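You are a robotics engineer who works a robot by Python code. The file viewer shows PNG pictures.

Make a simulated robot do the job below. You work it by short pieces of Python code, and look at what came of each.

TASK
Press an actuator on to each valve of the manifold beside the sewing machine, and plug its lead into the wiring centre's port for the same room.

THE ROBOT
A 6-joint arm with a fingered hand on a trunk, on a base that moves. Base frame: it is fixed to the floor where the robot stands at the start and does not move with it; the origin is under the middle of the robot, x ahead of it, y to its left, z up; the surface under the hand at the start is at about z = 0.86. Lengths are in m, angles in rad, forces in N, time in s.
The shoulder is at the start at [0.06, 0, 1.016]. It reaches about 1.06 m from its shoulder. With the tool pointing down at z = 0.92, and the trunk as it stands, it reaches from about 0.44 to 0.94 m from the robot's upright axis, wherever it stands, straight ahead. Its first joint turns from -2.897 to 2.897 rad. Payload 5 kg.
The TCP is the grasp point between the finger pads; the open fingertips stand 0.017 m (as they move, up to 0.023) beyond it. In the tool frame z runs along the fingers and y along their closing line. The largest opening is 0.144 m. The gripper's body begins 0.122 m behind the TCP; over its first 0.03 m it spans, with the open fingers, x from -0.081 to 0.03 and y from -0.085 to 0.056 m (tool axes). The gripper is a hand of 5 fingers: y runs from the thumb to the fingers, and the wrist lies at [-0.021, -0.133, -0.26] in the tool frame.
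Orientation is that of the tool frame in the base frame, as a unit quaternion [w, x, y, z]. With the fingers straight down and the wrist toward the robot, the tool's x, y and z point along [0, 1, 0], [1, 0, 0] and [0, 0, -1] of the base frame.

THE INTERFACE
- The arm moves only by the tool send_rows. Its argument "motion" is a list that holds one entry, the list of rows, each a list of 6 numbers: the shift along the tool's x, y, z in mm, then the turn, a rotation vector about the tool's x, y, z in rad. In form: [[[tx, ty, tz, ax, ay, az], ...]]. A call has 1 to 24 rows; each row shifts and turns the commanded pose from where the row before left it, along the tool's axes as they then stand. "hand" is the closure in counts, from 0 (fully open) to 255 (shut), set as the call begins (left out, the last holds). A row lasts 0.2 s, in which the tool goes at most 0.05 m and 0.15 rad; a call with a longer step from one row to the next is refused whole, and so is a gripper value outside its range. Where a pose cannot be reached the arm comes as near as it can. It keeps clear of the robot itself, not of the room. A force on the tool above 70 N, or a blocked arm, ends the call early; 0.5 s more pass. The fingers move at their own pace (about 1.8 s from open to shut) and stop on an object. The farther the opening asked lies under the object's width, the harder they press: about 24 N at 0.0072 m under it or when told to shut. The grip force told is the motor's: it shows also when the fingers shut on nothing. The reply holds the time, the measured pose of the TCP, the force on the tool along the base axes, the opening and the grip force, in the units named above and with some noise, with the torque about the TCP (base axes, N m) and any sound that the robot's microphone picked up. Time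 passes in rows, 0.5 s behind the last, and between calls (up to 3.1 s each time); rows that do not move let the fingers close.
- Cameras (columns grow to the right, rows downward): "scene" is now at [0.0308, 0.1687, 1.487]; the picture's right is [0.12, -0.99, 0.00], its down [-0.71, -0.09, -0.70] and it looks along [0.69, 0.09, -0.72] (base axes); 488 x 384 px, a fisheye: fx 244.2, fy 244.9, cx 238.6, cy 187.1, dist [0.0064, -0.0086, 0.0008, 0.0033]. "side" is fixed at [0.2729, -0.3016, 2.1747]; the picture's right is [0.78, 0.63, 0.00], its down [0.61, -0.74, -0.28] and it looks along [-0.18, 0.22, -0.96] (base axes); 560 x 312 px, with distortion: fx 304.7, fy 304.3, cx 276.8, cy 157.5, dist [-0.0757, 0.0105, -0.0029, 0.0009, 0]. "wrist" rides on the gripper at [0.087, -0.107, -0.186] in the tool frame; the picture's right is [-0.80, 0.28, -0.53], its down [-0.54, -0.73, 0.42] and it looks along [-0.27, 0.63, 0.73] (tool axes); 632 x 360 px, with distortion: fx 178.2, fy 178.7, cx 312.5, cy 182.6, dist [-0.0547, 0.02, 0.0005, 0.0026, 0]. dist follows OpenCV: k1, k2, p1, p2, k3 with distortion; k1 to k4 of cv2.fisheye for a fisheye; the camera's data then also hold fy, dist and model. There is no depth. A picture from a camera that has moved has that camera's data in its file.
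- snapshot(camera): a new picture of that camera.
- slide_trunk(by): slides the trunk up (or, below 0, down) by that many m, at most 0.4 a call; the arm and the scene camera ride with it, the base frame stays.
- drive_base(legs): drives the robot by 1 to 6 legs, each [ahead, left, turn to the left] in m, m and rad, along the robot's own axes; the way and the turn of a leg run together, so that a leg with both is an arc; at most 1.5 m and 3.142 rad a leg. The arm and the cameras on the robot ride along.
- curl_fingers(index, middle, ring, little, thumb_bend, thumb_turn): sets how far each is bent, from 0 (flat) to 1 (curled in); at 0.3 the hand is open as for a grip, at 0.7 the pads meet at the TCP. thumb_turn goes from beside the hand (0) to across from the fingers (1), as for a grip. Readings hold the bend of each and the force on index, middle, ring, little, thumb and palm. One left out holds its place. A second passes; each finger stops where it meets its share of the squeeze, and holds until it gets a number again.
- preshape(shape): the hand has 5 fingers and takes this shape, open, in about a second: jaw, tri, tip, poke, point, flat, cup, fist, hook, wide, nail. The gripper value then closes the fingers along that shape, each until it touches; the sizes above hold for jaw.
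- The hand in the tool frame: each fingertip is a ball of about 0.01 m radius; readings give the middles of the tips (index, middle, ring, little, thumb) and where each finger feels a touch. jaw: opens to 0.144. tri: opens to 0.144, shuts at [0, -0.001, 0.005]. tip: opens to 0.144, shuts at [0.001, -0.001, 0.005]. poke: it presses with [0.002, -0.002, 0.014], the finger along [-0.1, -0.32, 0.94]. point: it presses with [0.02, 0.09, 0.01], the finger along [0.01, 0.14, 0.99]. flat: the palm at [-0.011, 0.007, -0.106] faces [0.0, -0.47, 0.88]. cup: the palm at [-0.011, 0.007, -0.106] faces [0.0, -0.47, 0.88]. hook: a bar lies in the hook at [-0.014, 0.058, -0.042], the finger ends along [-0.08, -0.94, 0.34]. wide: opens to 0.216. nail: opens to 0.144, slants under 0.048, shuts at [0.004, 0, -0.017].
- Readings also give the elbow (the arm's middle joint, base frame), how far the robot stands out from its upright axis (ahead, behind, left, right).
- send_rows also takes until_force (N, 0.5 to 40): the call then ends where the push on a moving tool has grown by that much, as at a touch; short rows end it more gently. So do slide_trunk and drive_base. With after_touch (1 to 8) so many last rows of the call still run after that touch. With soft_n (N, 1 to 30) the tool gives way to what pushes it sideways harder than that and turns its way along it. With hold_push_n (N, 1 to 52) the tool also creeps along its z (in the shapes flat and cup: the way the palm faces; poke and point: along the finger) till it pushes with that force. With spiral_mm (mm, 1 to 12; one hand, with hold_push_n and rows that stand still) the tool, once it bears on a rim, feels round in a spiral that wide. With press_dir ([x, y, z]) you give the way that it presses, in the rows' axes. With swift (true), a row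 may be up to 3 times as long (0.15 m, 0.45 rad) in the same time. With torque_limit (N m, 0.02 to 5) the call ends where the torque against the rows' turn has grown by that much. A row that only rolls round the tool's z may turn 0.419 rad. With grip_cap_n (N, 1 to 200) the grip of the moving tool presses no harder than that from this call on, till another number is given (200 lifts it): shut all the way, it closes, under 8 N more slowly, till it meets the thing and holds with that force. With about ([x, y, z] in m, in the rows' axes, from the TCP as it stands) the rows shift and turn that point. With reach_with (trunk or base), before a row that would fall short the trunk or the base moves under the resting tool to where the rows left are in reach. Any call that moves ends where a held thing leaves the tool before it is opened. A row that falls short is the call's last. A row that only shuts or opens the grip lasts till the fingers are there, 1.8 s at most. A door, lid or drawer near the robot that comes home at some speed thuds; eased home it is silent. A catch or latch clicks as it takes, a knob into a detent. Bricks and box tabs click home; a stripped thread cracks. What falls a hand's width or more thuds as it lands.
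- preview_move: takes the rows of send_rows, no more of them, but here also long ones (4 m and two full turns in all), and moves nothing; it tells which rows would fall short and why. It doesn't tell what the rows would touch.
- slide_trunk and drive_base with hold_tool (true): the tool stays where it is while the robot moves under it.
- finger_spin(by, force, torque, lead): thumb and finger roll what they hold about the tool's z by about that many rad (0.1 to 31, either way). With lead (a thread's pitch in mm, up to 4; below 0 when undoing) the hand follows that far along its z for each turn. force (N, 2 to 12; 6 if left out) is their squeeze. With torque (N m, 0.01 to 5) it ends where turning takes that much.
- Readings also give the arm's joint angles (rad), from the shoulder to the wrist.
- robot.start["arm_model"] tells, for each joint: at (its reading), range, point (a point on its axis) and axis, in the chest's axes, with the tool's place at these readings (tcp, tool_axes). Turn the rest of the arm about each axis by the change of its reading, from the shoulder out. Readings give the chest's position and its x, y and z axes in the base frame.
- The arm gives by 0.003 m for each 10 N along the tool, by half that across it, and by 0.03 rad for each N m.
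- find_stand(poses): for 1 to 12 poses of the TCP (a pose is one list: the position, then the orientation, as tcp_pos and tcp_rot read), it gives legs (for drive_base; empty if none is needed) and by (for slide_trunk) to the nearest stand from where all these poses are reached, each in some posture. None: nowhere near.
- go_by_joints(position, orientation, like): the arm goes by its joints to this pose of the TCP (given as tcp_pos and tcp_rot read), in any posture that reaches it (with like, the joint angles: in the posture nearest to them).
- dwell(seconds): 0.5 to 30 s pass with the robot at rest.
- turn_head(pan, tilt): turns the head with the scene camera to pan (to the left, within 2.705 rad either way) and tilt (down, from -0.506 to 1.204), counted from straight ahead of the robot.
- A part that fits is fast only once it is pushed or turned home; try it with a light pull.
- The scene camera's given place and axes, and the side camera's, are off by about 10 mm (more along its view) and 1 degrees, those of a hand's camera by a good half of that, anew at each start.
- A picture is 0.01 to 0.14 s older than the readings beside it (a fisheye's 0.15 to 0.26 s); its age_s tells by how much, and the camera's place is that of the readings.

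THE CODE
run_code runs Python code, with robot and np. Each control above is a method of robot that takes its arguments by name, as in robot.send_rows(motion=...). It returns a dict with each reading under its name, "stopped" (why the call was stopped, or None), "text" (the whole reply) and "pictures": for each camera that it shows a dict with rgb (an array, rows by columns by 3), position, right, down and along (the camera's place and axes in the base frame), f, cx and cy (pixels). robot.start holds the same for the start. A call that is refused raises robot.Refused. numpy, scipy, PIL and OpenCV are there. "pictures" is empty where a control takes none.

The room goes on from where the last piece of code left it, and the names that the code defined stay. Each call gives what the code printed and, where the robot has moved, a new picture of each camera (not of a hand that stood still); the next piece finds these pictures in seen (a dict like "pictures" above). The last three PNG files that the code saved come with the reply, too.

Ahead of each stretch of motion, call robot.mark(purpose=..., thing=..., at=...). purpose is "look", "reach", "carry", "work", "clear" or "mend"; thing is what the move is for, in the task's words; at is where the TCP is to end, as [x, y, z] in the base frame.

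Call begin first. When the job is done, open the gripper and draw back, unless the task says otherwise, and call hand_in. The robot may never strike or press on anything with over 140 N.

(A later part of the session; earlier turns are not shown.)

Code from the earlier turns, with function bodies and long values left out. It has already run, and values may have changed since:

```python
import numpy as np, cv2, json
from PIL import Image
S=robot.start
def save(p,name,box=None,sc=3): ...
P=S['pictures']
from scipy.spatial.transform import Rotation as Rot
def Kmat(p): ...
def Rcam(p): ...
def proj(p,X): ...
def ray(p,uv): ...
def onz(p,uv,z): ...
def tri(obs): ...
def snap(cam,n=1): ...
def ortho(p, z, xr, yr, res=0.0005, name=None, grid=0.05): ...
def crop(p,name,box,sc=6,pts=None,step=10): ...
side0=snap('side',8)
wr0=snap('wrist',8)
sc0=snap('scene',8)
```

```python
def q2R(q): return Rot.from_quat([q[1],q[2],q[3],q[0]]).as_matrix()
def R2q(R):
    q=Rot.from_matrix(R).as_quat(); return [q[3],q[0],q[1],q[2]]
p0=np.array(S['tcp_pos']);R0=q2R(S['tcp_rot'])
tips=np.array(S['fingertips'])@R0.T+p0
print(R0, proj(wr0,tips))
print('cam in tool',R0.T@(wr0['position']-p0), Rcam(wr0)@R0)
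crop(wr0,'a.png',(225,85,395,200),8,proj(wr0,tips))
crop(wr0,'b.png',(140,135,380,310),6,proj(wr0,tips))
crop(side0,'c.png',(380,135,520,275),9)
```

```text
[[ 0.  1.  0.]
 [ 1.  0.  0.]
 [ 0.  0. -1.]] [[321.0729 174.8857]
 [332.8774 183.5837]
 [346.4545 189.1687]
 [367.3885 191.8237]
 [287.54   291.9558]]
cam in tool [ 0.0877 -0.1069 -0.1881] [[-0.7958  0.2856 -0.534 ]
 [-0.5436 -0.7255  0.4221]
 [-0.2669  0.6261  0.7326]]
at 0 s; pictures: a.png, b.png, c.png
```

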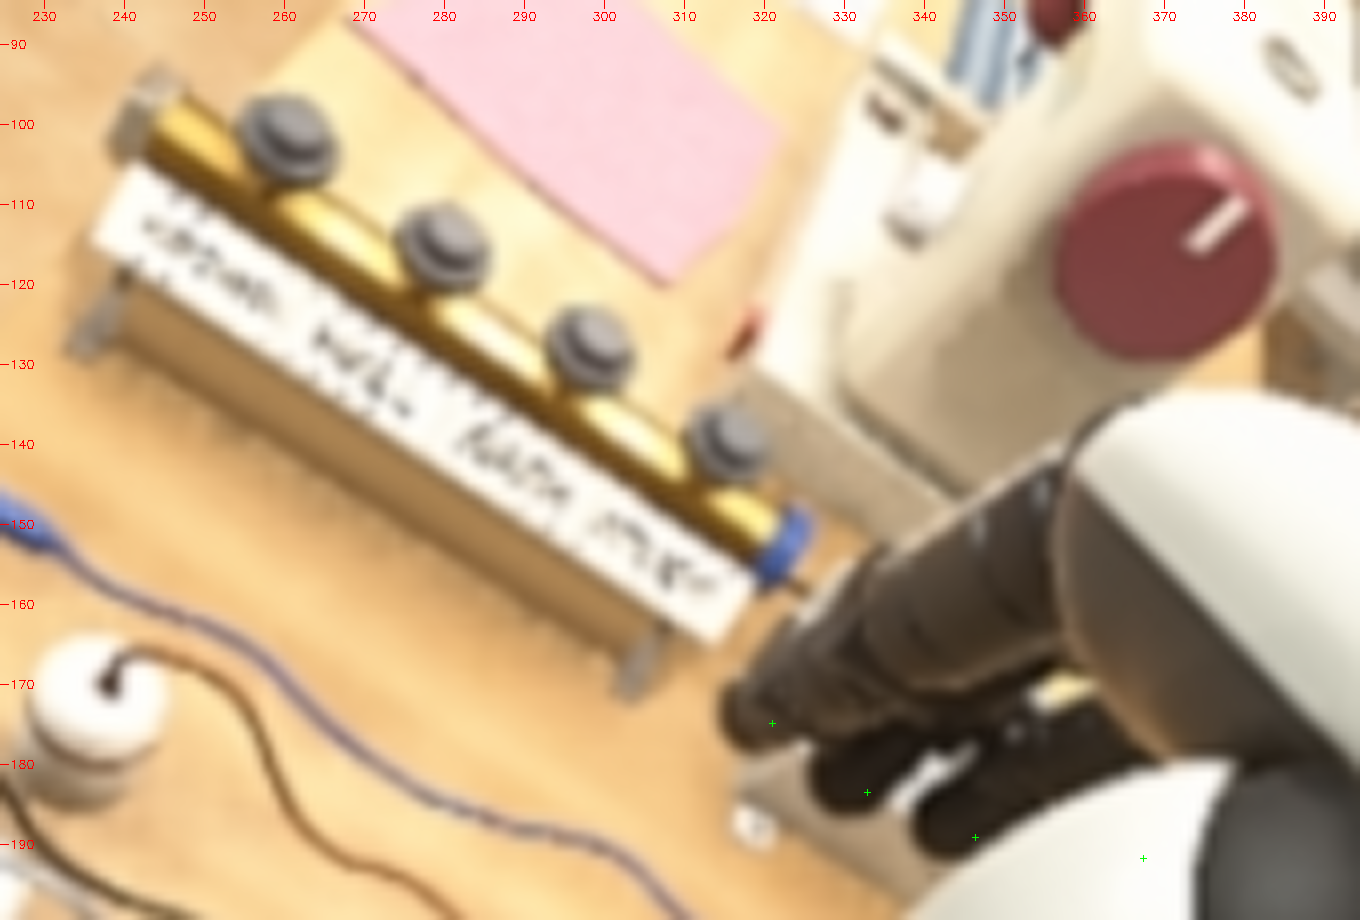

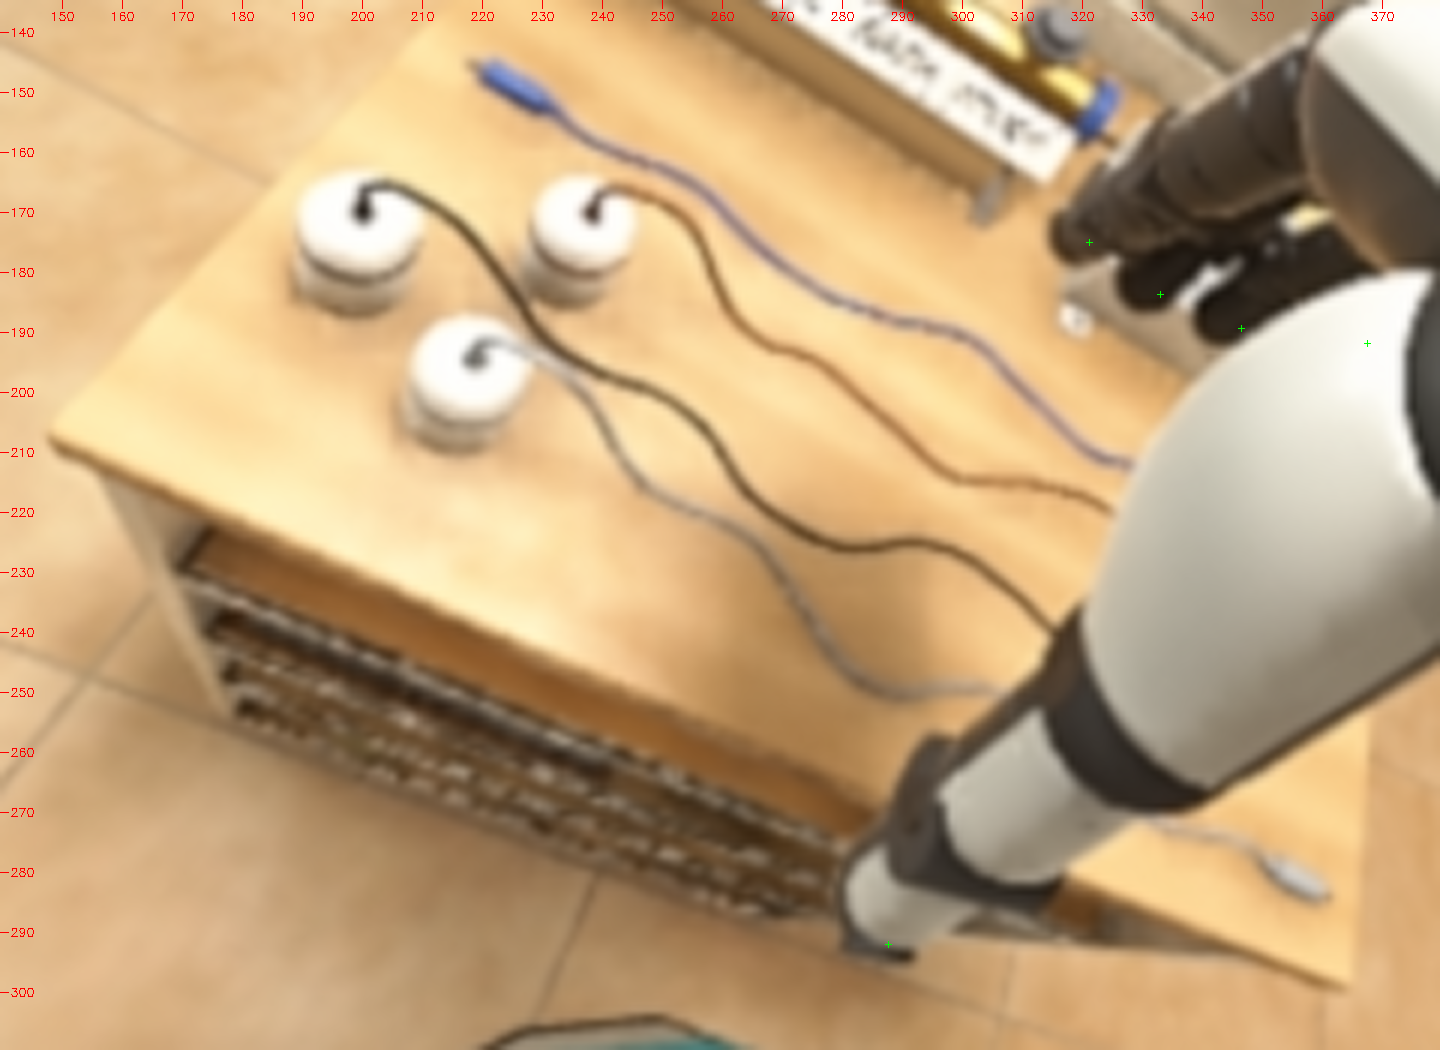

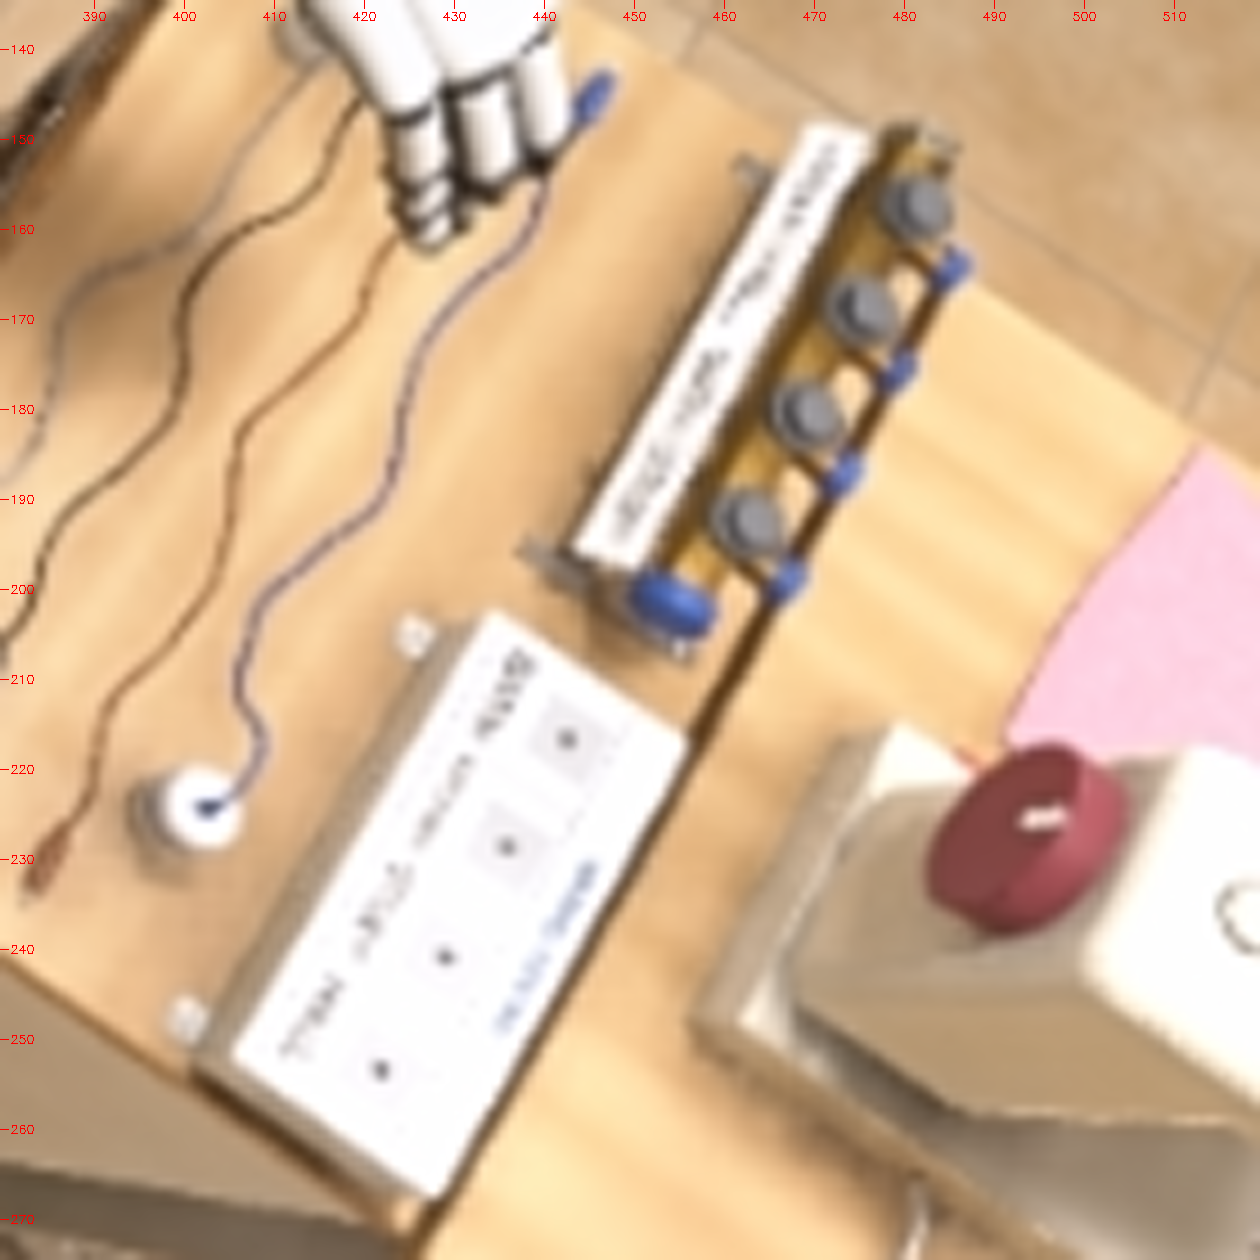

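```python
for i in range(3):
    r=robot.snapshot(camera='wrist'); p=r['pictures']['wrist']; print(p['position'],p['along'],p['right'])
pts={'V1':[(wr0,(260.6,100.3)),(side0,(482.2,157.3))],
'V2':[(wr0,(280.2,113.6)),(side0,(476,168.8))],
'V3':[(wr0,(298.8,126.3)),(side0,(469.8,180.4))],
'V4':[(wr0,(316.2,138.1)),(side0,(463.4,192.4))],
'tab':[(wr0,(318.7,187.7)),(side0,(425.4,205.2))],
'wheel':[(wr0,(376.5,112.5)),(side0,(495.3,225.3))],
'blueplug':[(wr0,(225,149)),(side0,(445.5,145.5))]}
for k,o in pts.items(): print(k,*tri(o))
for uv in [(442.6,216.7),(435.8,228.6),(429,240.9),(421.9,253.4)]: print(onz(side0,uv,0.905))
print('blue act',onz(side0,(402.3,224.3),0.915))
for uv in [(200,169.8),(238.3,170),(218.7,194.6)]: print(onz(wr0,uv,0.915))
print(tri([(wr0,(200,169.8)),(sc0,(151.2,193.3))]),tri([(wr0,(218.7,194.6)),(sc0,(165.1,201.8))]),tri([(wr0,(238.3,170)),(sc0,(172.3,184.2))]))
```

```text
[0.3226 0.4133 1.2845] [ 0.6261 -0.2669 -0.7326] [ 0.2856 -0.7958  0.534 ]
[0.3226 0.4133 1.2845] [ 0.6261 -0.2669 -0.7326] [ 0.2856 -0.7958  0.534 ]
[0.3226 0.4133 1.2845] [ 0.6261 -0.2669 -0.7326] [ 0.2856 -0.7958  0.534 ]
V1 [0.7282 0.5189 0.9685] [array([-0.4, -1.5]), array([-0.8,  0.5])]
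V2 [0.7318 0.4584 0.9684] [array([-0.1, -0.8]), array([-0.5,  0.2])]
V3 [0.7352 0.3979 0.9688] [array([-0. , -0.4]), array([-0.3,  0.1])]
V4 [0.7396 0.3376 0.9685] [array([0., 0.]), array([ 0., -0.])]
tab [0.673  0.2349 0.8683] [array([-0. ,  0.7]), array([0.5, 0. ])]
wheel [0.8467 0.2396 1.0945] [array([-0. , -0.5]), array([-0.4,  0.1])]
blueplug [0.5952 0.5172 0.8847] [array([-0.1, -0.9]), array([-0.5,  0.1])]
[0.7446 0.2234 0.905 ]
[0.7474 0.1629 0.905 ]
[0.7512 0.1023 0.905 ]
[0.7545 0.0416 0.905 ]
blue act [0.6223 0.0863 0.915 ]
[0.4971 0.515  0.915 ]
[0.5447 0.4561 0.915 ]
[0.472  0.4566 0.915 ]
(array([0.4833, 0.5021, 0.9508]), [array([ 2.6, -0.2]), array([-1.2,  0.7])]) (array([0.4658, 0.451 , 0.9384]), [array([ 2.4, -0.5]), array([-1.1,  0.8])]) (array([0.5334, 0.4492, 0.9438]), [array([ 3.1, -1. ]), array([-1.4,  1.4])])
at 0 s; pictures: none, as the robot has not moved
```

```python
from scipy.spatial.transform import Slerp
RCT=Rcam(wr0)@R0   # camera axes in tool (first guess)
CT=np.array([0.087,-0.107,-0.186])
LOG=[]; VIEWS={}
last=S
def show(r,keys=('t','stopped','tcp_pos','tcp_rot','wrist_force','torque','width','finger_force','finger forces','joint angles')):
    for k in keys:
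        if k in r: print(k,':',r[k])
    known=set(S.keys())
    for k in r:
        if k not in known and k not in keys: print('  +',k,':',r[k])
def campose(p):
    R=Rcam(p).T@RCT
    return np.array(p['position'])-R@CT,R
def now():
    p=robot.snapshot(camera='wrist')['pictures']['wrist']
    return campose(p)
def rows_from(poses,p,R):
    rows=[]
    for (p1,R1) in poses:
        t=R.T@(p1-p)*1000; w=Rot.from_matrix(R.T@R1).as_rotvec()
        rows.append([float(v) for v in list(t)+list(w)]); p,R=p1,R1
    return rows
def path(p,R,wps,step=0.035,astep=0.12,ease=True,nmin=2):
    # smooth path through waypoints [(pos,R),...]
    from scipy.interpolate import PchipInterpolator
    Ps=[np.array(p,float)]+[np.array(w[0],float) for w in wps]; Rs=[R]+[w[1] for w in wps]
    c=[0]
    for i in range(1,len(Ps)):
        a=np.linalg.norm(Rot.from_matrix(Rs[i-1].T@Rs[i]).as_rotvec())
        c.append(c[-1]+max(np.linalg.norm(Ps[i]-Ps[i-1])/step,a/astep,1e-3))
    f=PchipInterpolator(c,np.array(Ps)) if len(Ps)>2 else (lambda s:Ps[0]+(Ps[1]-Ps[0])*s/c[-1])
    sl=Slerp(c,Rot.from_matrix(np.array(Rs)))
    n=max(nmin,int(np.ceil(c[-1]))+(1 if ease else 0))
    while True:
        w=np.ones(n)
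        if ease and n>=4: w[0]=0.6;w[-1]=0.45
        s=np.minimum(np.cumsum(w)/w.sum()*c[-1],c[-1])
        rows=rows_from([(np.array(f(x)),sl(x).as_matrix()) for x in s],p,R)
        a=np.array(rows)
        if np.linalg.norm(a[:,:3],axis=1).max()<49.5 and np.linalg.norm(a[:,3:],axis=1).max()<0.148: return rows
        n+=1
def send(rows,quiet=False,**kw):
    global last
    r=robot.send_rows(motion=[rows],**kw); last=r; LOG.append(r)
    if not quiet: show(r)
    return r
def go(wps,step=0.035,astep=0.12,start=None,extra=0,quiet=False,**kw):
    p,R=start if start is not None else now()
    rows=path(p,R,wps,step,astep)+[[0.]*6]*extra
    for i in range(0,len(rows),24):
        r=send(rows[i:i+24],quiet=quiet,**kw)
        if r['stopped']: break
    return r
RD=np.array([[0,1,0],[1,0,0],[0,0,-1.]])
def Rz(a): return Rot.from_euler('z',a,degrees=True).as_matrix()
def Ry(a): return Rot.from_euler('y',a,degrees=True).as_matrix()
def Rx(a): return Rot.from_euler('x',a,degrees=True).as_matrix()
VIEWS['w0']=wr0
robot.mark(purpose='reach',thing='actuator with the blue lead',at=[0.622,0.086,0.90])
r=robot.preshape(shape='tri'); show(r,('fingertips','bend','width','tcp_pos'))
r=go([((0.54,0.19,1.06),RD)],hand=110)
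print(r['fingertips'],r['bend']); print(r['text'])
VIEWS['w1']=snap('wrist',6); print(campose(VIEWS['w1']))
save(VIEWS['w1'],'a.png',(130,40,450,330),4)
```

```text
fingertips : [[0.0117, 0.0816, 0.005], [-0.0132, 0.0816, 0.0052], [-0.0362, -0.0098, -0.075], [-0.052, -0.0146, -0.079], [0.0002, -0.0833, 0.0029]]
bend : [0.31, 0.3, 0.94, 0.92, 0.31, 0.97]
width : 0.1424
tcp_pos : [0.4298, 0.3257, 1.0968]
t : 2.8
stopped : None
tcp_pos : [0.5401, 0.1906, 1.058]
tcp_rot : [-0.001, 0.706, 0.708, -0.001]
wrist_force : [0.3, 0.1, -0.1]
torque : [0.01, -0.01, -0.02]
width : 0.0809
finger_force : 0.2
finger forces : [0.0, 0.0, 0.1, 0.1, 0.0, 0.0]
joint angles : [-0.449, -0.176, 0.0, 1.967, -0.614, 0.923, 0.391]
  + joints allow a turn about the tool's z of : [2.094, -2.269]
[[0.0121, 0.0504, 0.0058], [-0.0133, 0.0512, 0.0047], [-0.0343, -0.0098, -0.0785], [-0.0526, -0.0115, -0.0876], [-0.0004, -0.0523, 0.0045]] [0.47, 0.48, 0.95, 0.96, 0.48, 1.0]
t: 2.8
tcp_pos: [0.5401, 0.1906, 1.058]
tcp_rot: [-0.001, 0.706, 0.708, -0.001]
wrist_force: [0.3, 0.1, -0.1]
torque: [0.01, -0.01, -0.02]
width: 0.0809
finger_force: 0.2
shape: tri
bend: [0.47, 0.48, 0.95, 0.96, 0.48, 1.0]
finger forces: [0.0, 0.0, 0.1, 0.1, 0.0, 0.0]
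fingertips: [[0.0121, 0.0504, 0.0058], [-0.0133, 0.0512, 0.0047], [-0.0343, -0.0098, -0.0785], [-0.0526, -0.0115, -0.0876], [-0.0004, -0.0523, 0.0045]]
joint angles: [-0.449, -0.176, 0.0, 1.967, -0.614, 0.923, 0.391]
elbow: [0.0394, -0.0097, 1.3722]
joints allow a turn about the tool's z of: [2.094, -2.269]
trunk travel left (down, up): [-0.425, 0.165]
robot x, y, heading: [-0.003, -0.0016, 0.001]
stands out: [0.638, 0.319, 0.319, 0.319]
chest position: [-0.0012, 0.0012, 1.0167]
chest axes: [[1.0, 0.0, -0.0005], [0.0, 1.0, -0.0008], [0.0005, 0.0008, 1.0]]
head pan, tilt: [0.124, 0.799]
(array([0.5388, 0.1895, 1.0597]), array([[-0.0002,  1.    , -0.0044],
       [ 1.    ,  0.0002, -0.0001],
       [-0.0001, -0.0044, -1.    ]]))
at 3 s; pictures: scene, wrist, side, a.png
```

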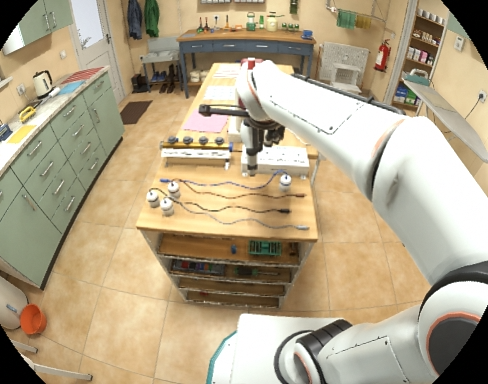

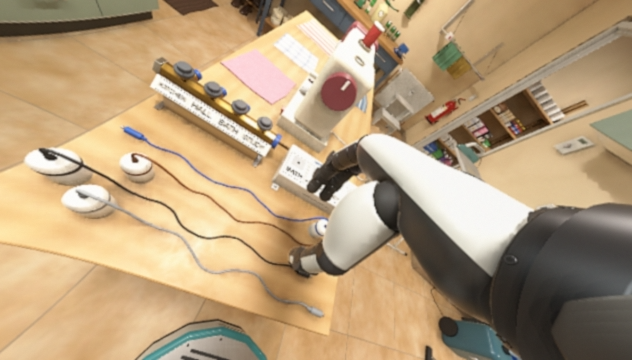

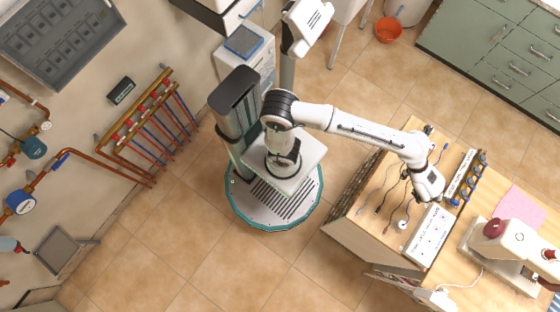

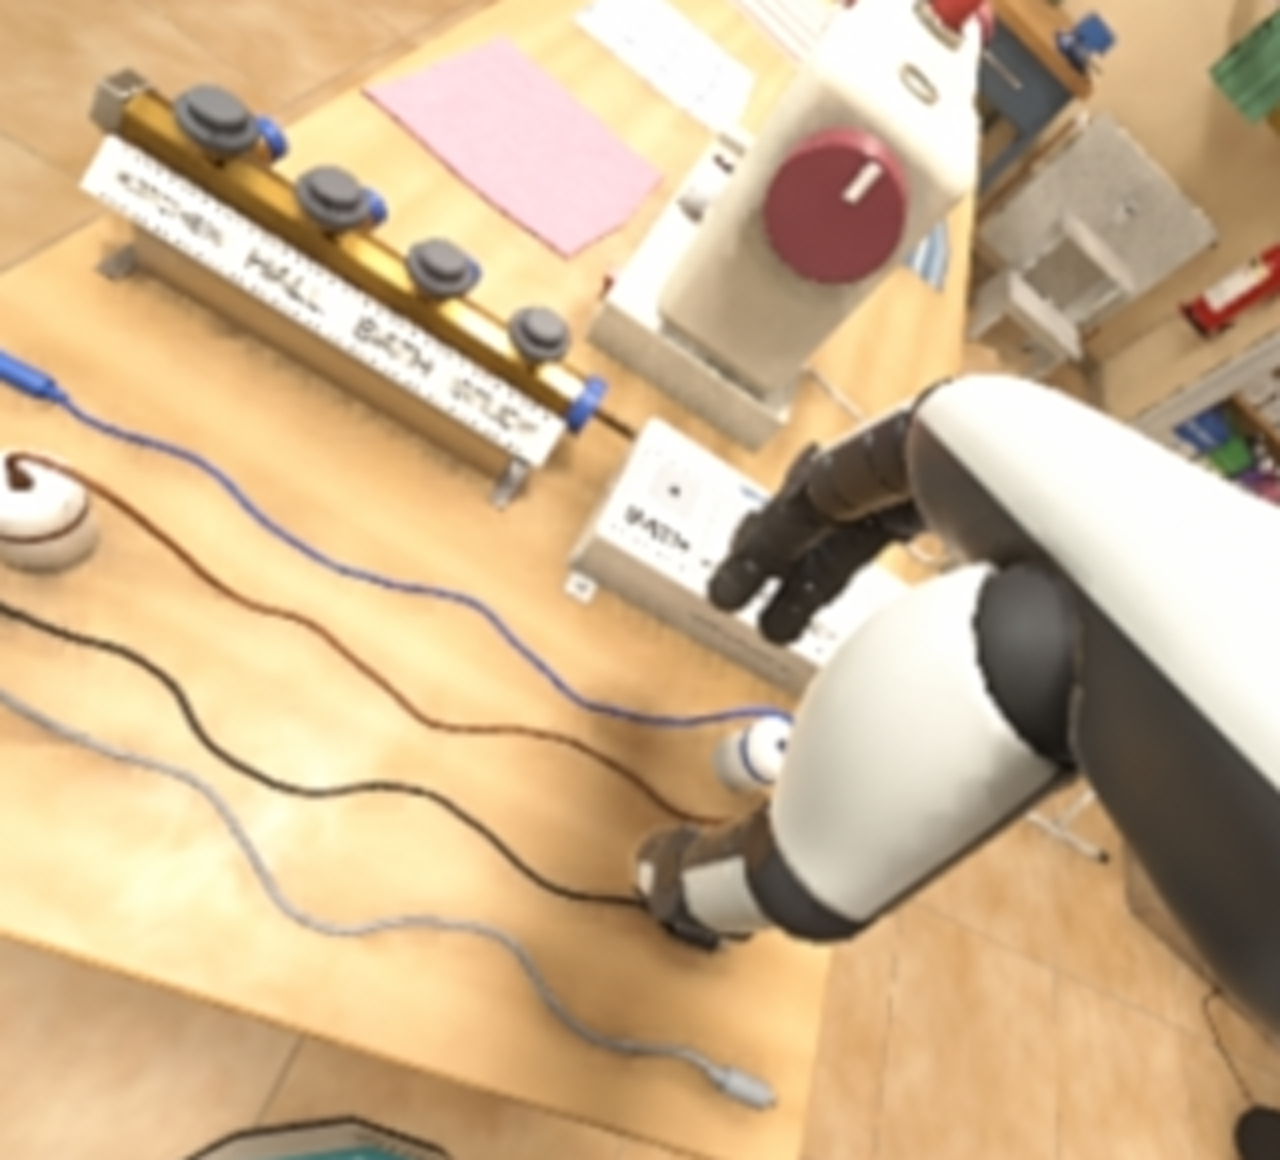

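```python
VIEWS['sc1']=snap('scene',8); VIEWS['sd1']=snap('side',8)
crop(VIEWS['sc1'],'a.png',(135,125,325,245),7)
r=go([((0.61,0.10,1.02),RD),((0.622,0.086,0.975),RD)])
VIEWS['w2']=snap('wrist',6); print(campose(VIEWS['w2']))
crop(VIEWS['w2'],'b.png',(90,30,400,330),4,step=20)
```

```text
t : 4.5
stopped : None
tcp_pos : [0.6243, 0.0862, 0.9748]
tcp_rot : [0.001, 0.706, 0.708, 0.001]
wrist_force : [-0.2, -0.3, 0.8]
torque : [0.0, -0.01, 0.01]
width : 0.0813
finger_force : 0.0
finger forces : [0.0, 0.1, 0.0, 0.0, 0.1, 0.0]
joint angles : [-0.145, 0.016, 0.0, 1.981, -0.328, 0.586, 0.12]
  + joints allow a turn about the tool's z of : [2.443, 0.0]
(array([0.624 , 0.0862, 0.975 ]), array([[-0.0012,  1.    ,  0.0026],
       [ 1.    ,  0.0012,  0.0012],
       [ 0.0012,  0.0026, -1.    ]]))
at 5 s; pictures: scene, wrist, side, a.png, b.png
```

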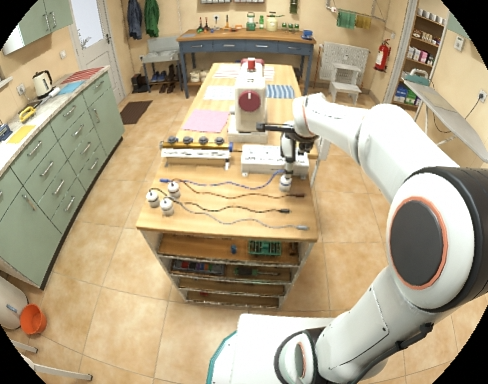

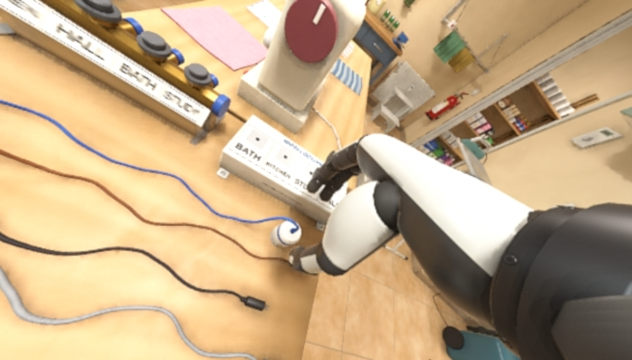

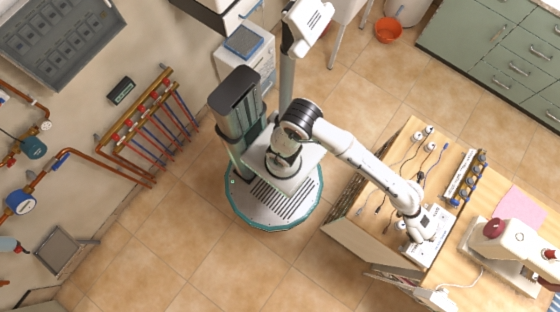

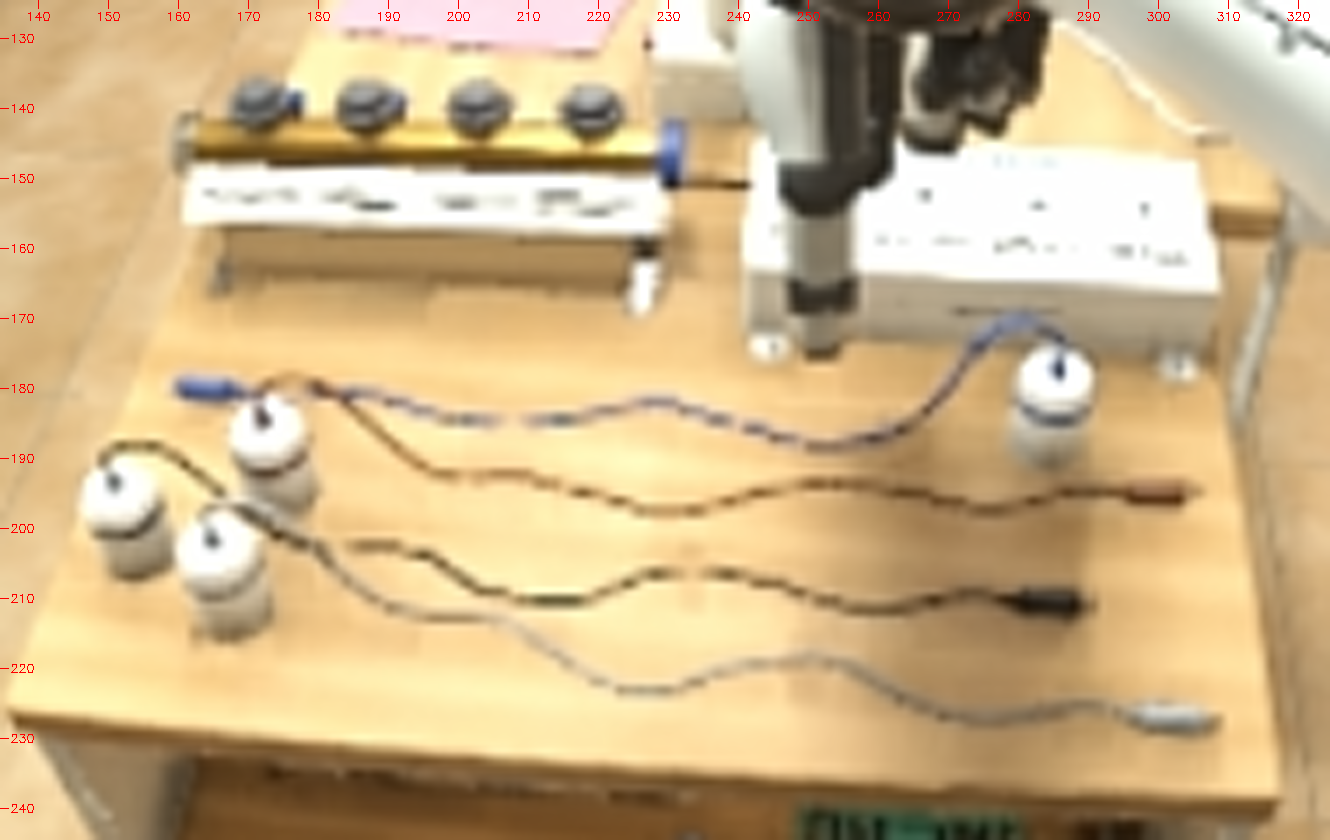

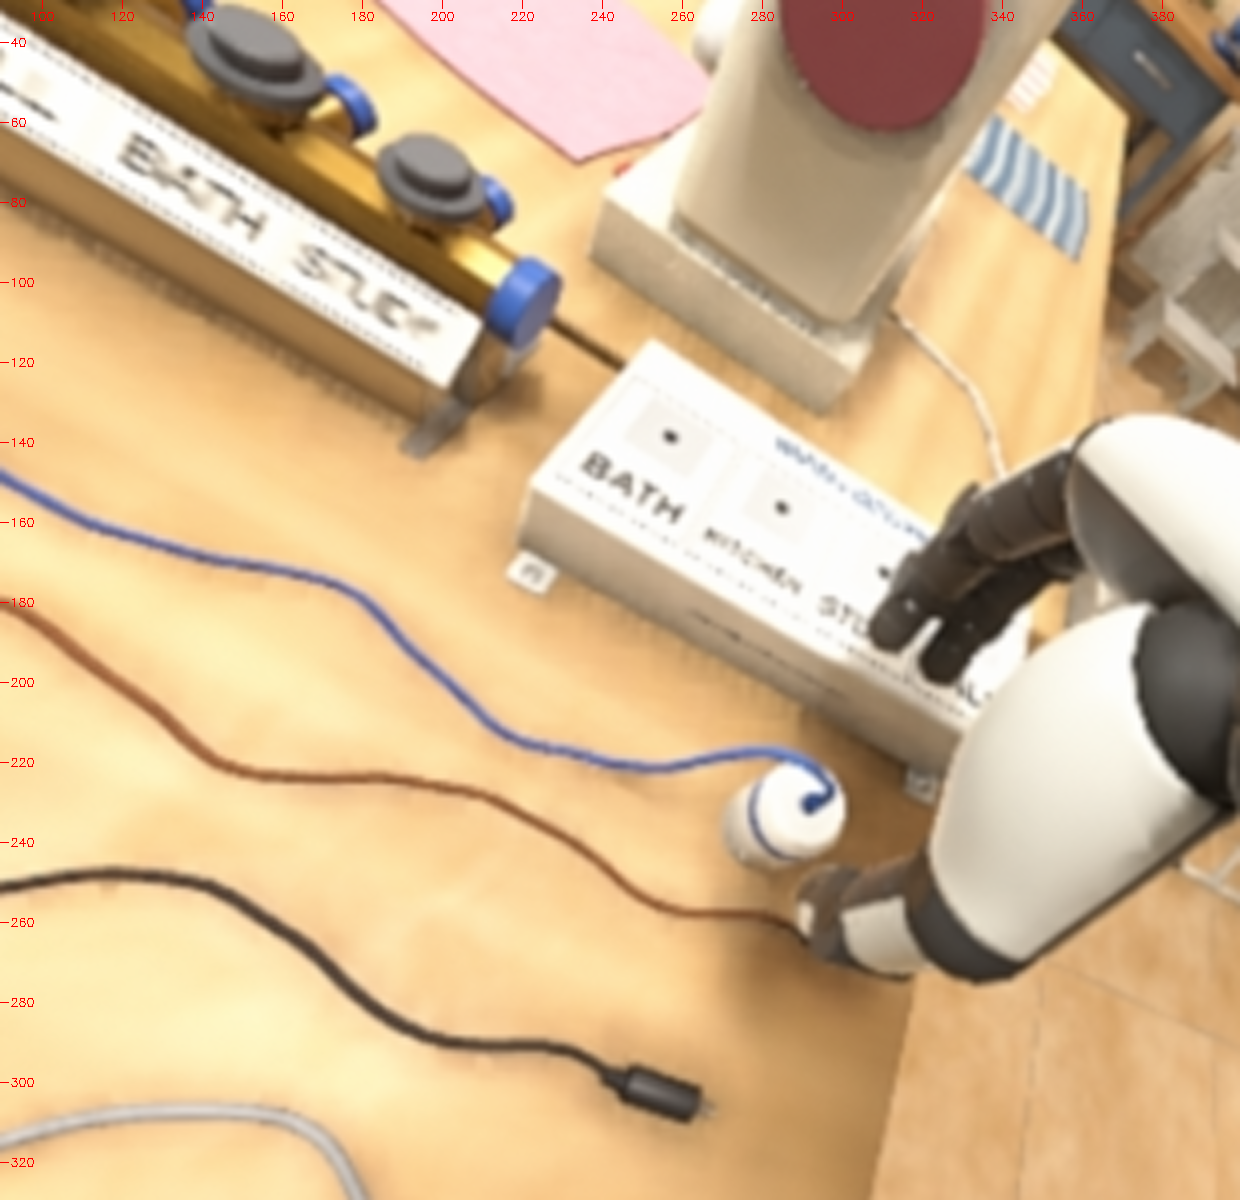

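```python
from scipy.optimize import least_squares
def gray(p): return cv2.cvtColor(np.clip(p['rgb'],0,255).astype(np.uint8),cv2.COLOR_RGB2GRAY)
handmask=np.full((360,632),255,np.uint8)
cv2.fillPoly(handmask,[np.array([(300,170),(355,125),(400,128),(530,195),(632,195),(632,360),(500,360),(395,255),(340,290),(275,300),(275,255),(315,225),(300,195)])],0)
def sift(p):
    g=cv2.resize(gray(p),None,fx=2,fy=2,interpolation=cv2.INTER_CUBIC)
    s=cv2.SIFT_create(contrastThreshold=0.02,enable_precise_upscale=True)
    k,d=s.detectAndCompute(g,cv2.resize(handmask,None,fx=2,fy=2,interpolation=cv2.INTER_NEAREST))
    return (np.array([x.pt for x in k])+.5)/2-.5,d
def match(a,b):
    for v in (a,b):
        if 'sift' not in v: v['sift']=sift(v)
    m=cv2.BFMatcher().knnMatch(a['sift'][1],b['sift'][1],k=2)
    m=[x for x,y in m if x.distance<0.72*y.distance]
    return a['sift'][0][[x.queryIdx for x in m]],b['sift'][0][[x.trainIdx for x in m]]
def norm_pts(p,uv):
    uv=np.array(uv,float).reshape(-1,1,2)
    if p['model']=='fisheye': n=cv2.fisheye.undistortPoints(uv,Kmat(p),np.array(p['dist'],float))
    else: n=cv2.undistortPointsIter(uv,Kmat(p),np.array(p['dist'],float),None,None,(3,100,1e-10))
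    v=np.concatenate([n[:,0],np.ones((len(n),1))],1); return v/np.linalg.norm(v,axis=1,keepdims=True)
def corr(p,x):
    # x: rotvec (camera axes), shift (camera axes)
    R=Rcam(p); q={k:v for k,v in p.items()}
    R2=Rot.from_rotvec(x[:3]).as_matrix()@R
    q['right'],q['down'],q['along']=R2; q['position']=np.array(p['position'])+R.T@x[3:6]
    return q
def epi(a,b,na,nb):
    va=na@Rcam(a); vb=nb@Rcam(b); t=np.array(b['position'])-a['position']; t/=np.linalg.norm(t)
    e=np.einsum('ij,ij->i',np.cross(t,va),vb)
    return e/np.sqrt((np.cross(t,va)**2).sum(1)+(np.cross(t,vb)**2).sum(1))*178
PAIRS={}
def addpair(i,j):
    a,b=VIEWS[i],VIEWS[j]; ua,ub=match(a,b); na,nb=norm_pts(a,ua),norm_pts(b,ub)
    e=epi(a,b,na,nb); k=np.abs(e)<3
    PAIRS[(i,j)]=(na[k],nb[k]); print(i,j,len(e),k.sum(),np.median(np.abs(e[k])))
for pr in [('w0','w1'),('w1','w2'),('w0','w2')]: addpair(*pr)
def res(x):
    x=np.r_[x,0,0,0]
    return np.concatenate([epi(corr(VIEWS[i],x),corr(VIEWS[j],x),*n)/0.2 for (i,j),n in PAIRS.items()]+[x[:3]/0.01])
s=least_squares(res,np.zeros(3),loss='soft_l1',x_scale=0.01)
print(s.x,np.degrees(s.x),np.median(np.abs(s.fun))*0.2,np.sqrt(np.diag(np.linalg.inv(s.jac.T@s.jac))))
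XW=np.r_[s.x,0,0,0]
crop(VIEWS['w2'],'a.png',(262,160,345,280),11,step=5)
crop(VIEWS['w2'],'b.png',(125,20,300,185),7)
crop(VIEWS['w1'],'c.png',(145,50,315,200),7)
```

```text
w0 w1 207 172 0.32513273328178477
w1 w2 215 195 0.20437594101957426
w0 w2 141 120 0.2225081446683858
[ 0.0005 -0.0084 -0.0369] [ 0.0266 -0.4828 -2.115 ] 0.20566581404992654 [0.004  0.0017 0.0063]
at 5 s; pictures: a.png, b.png, c.png
```

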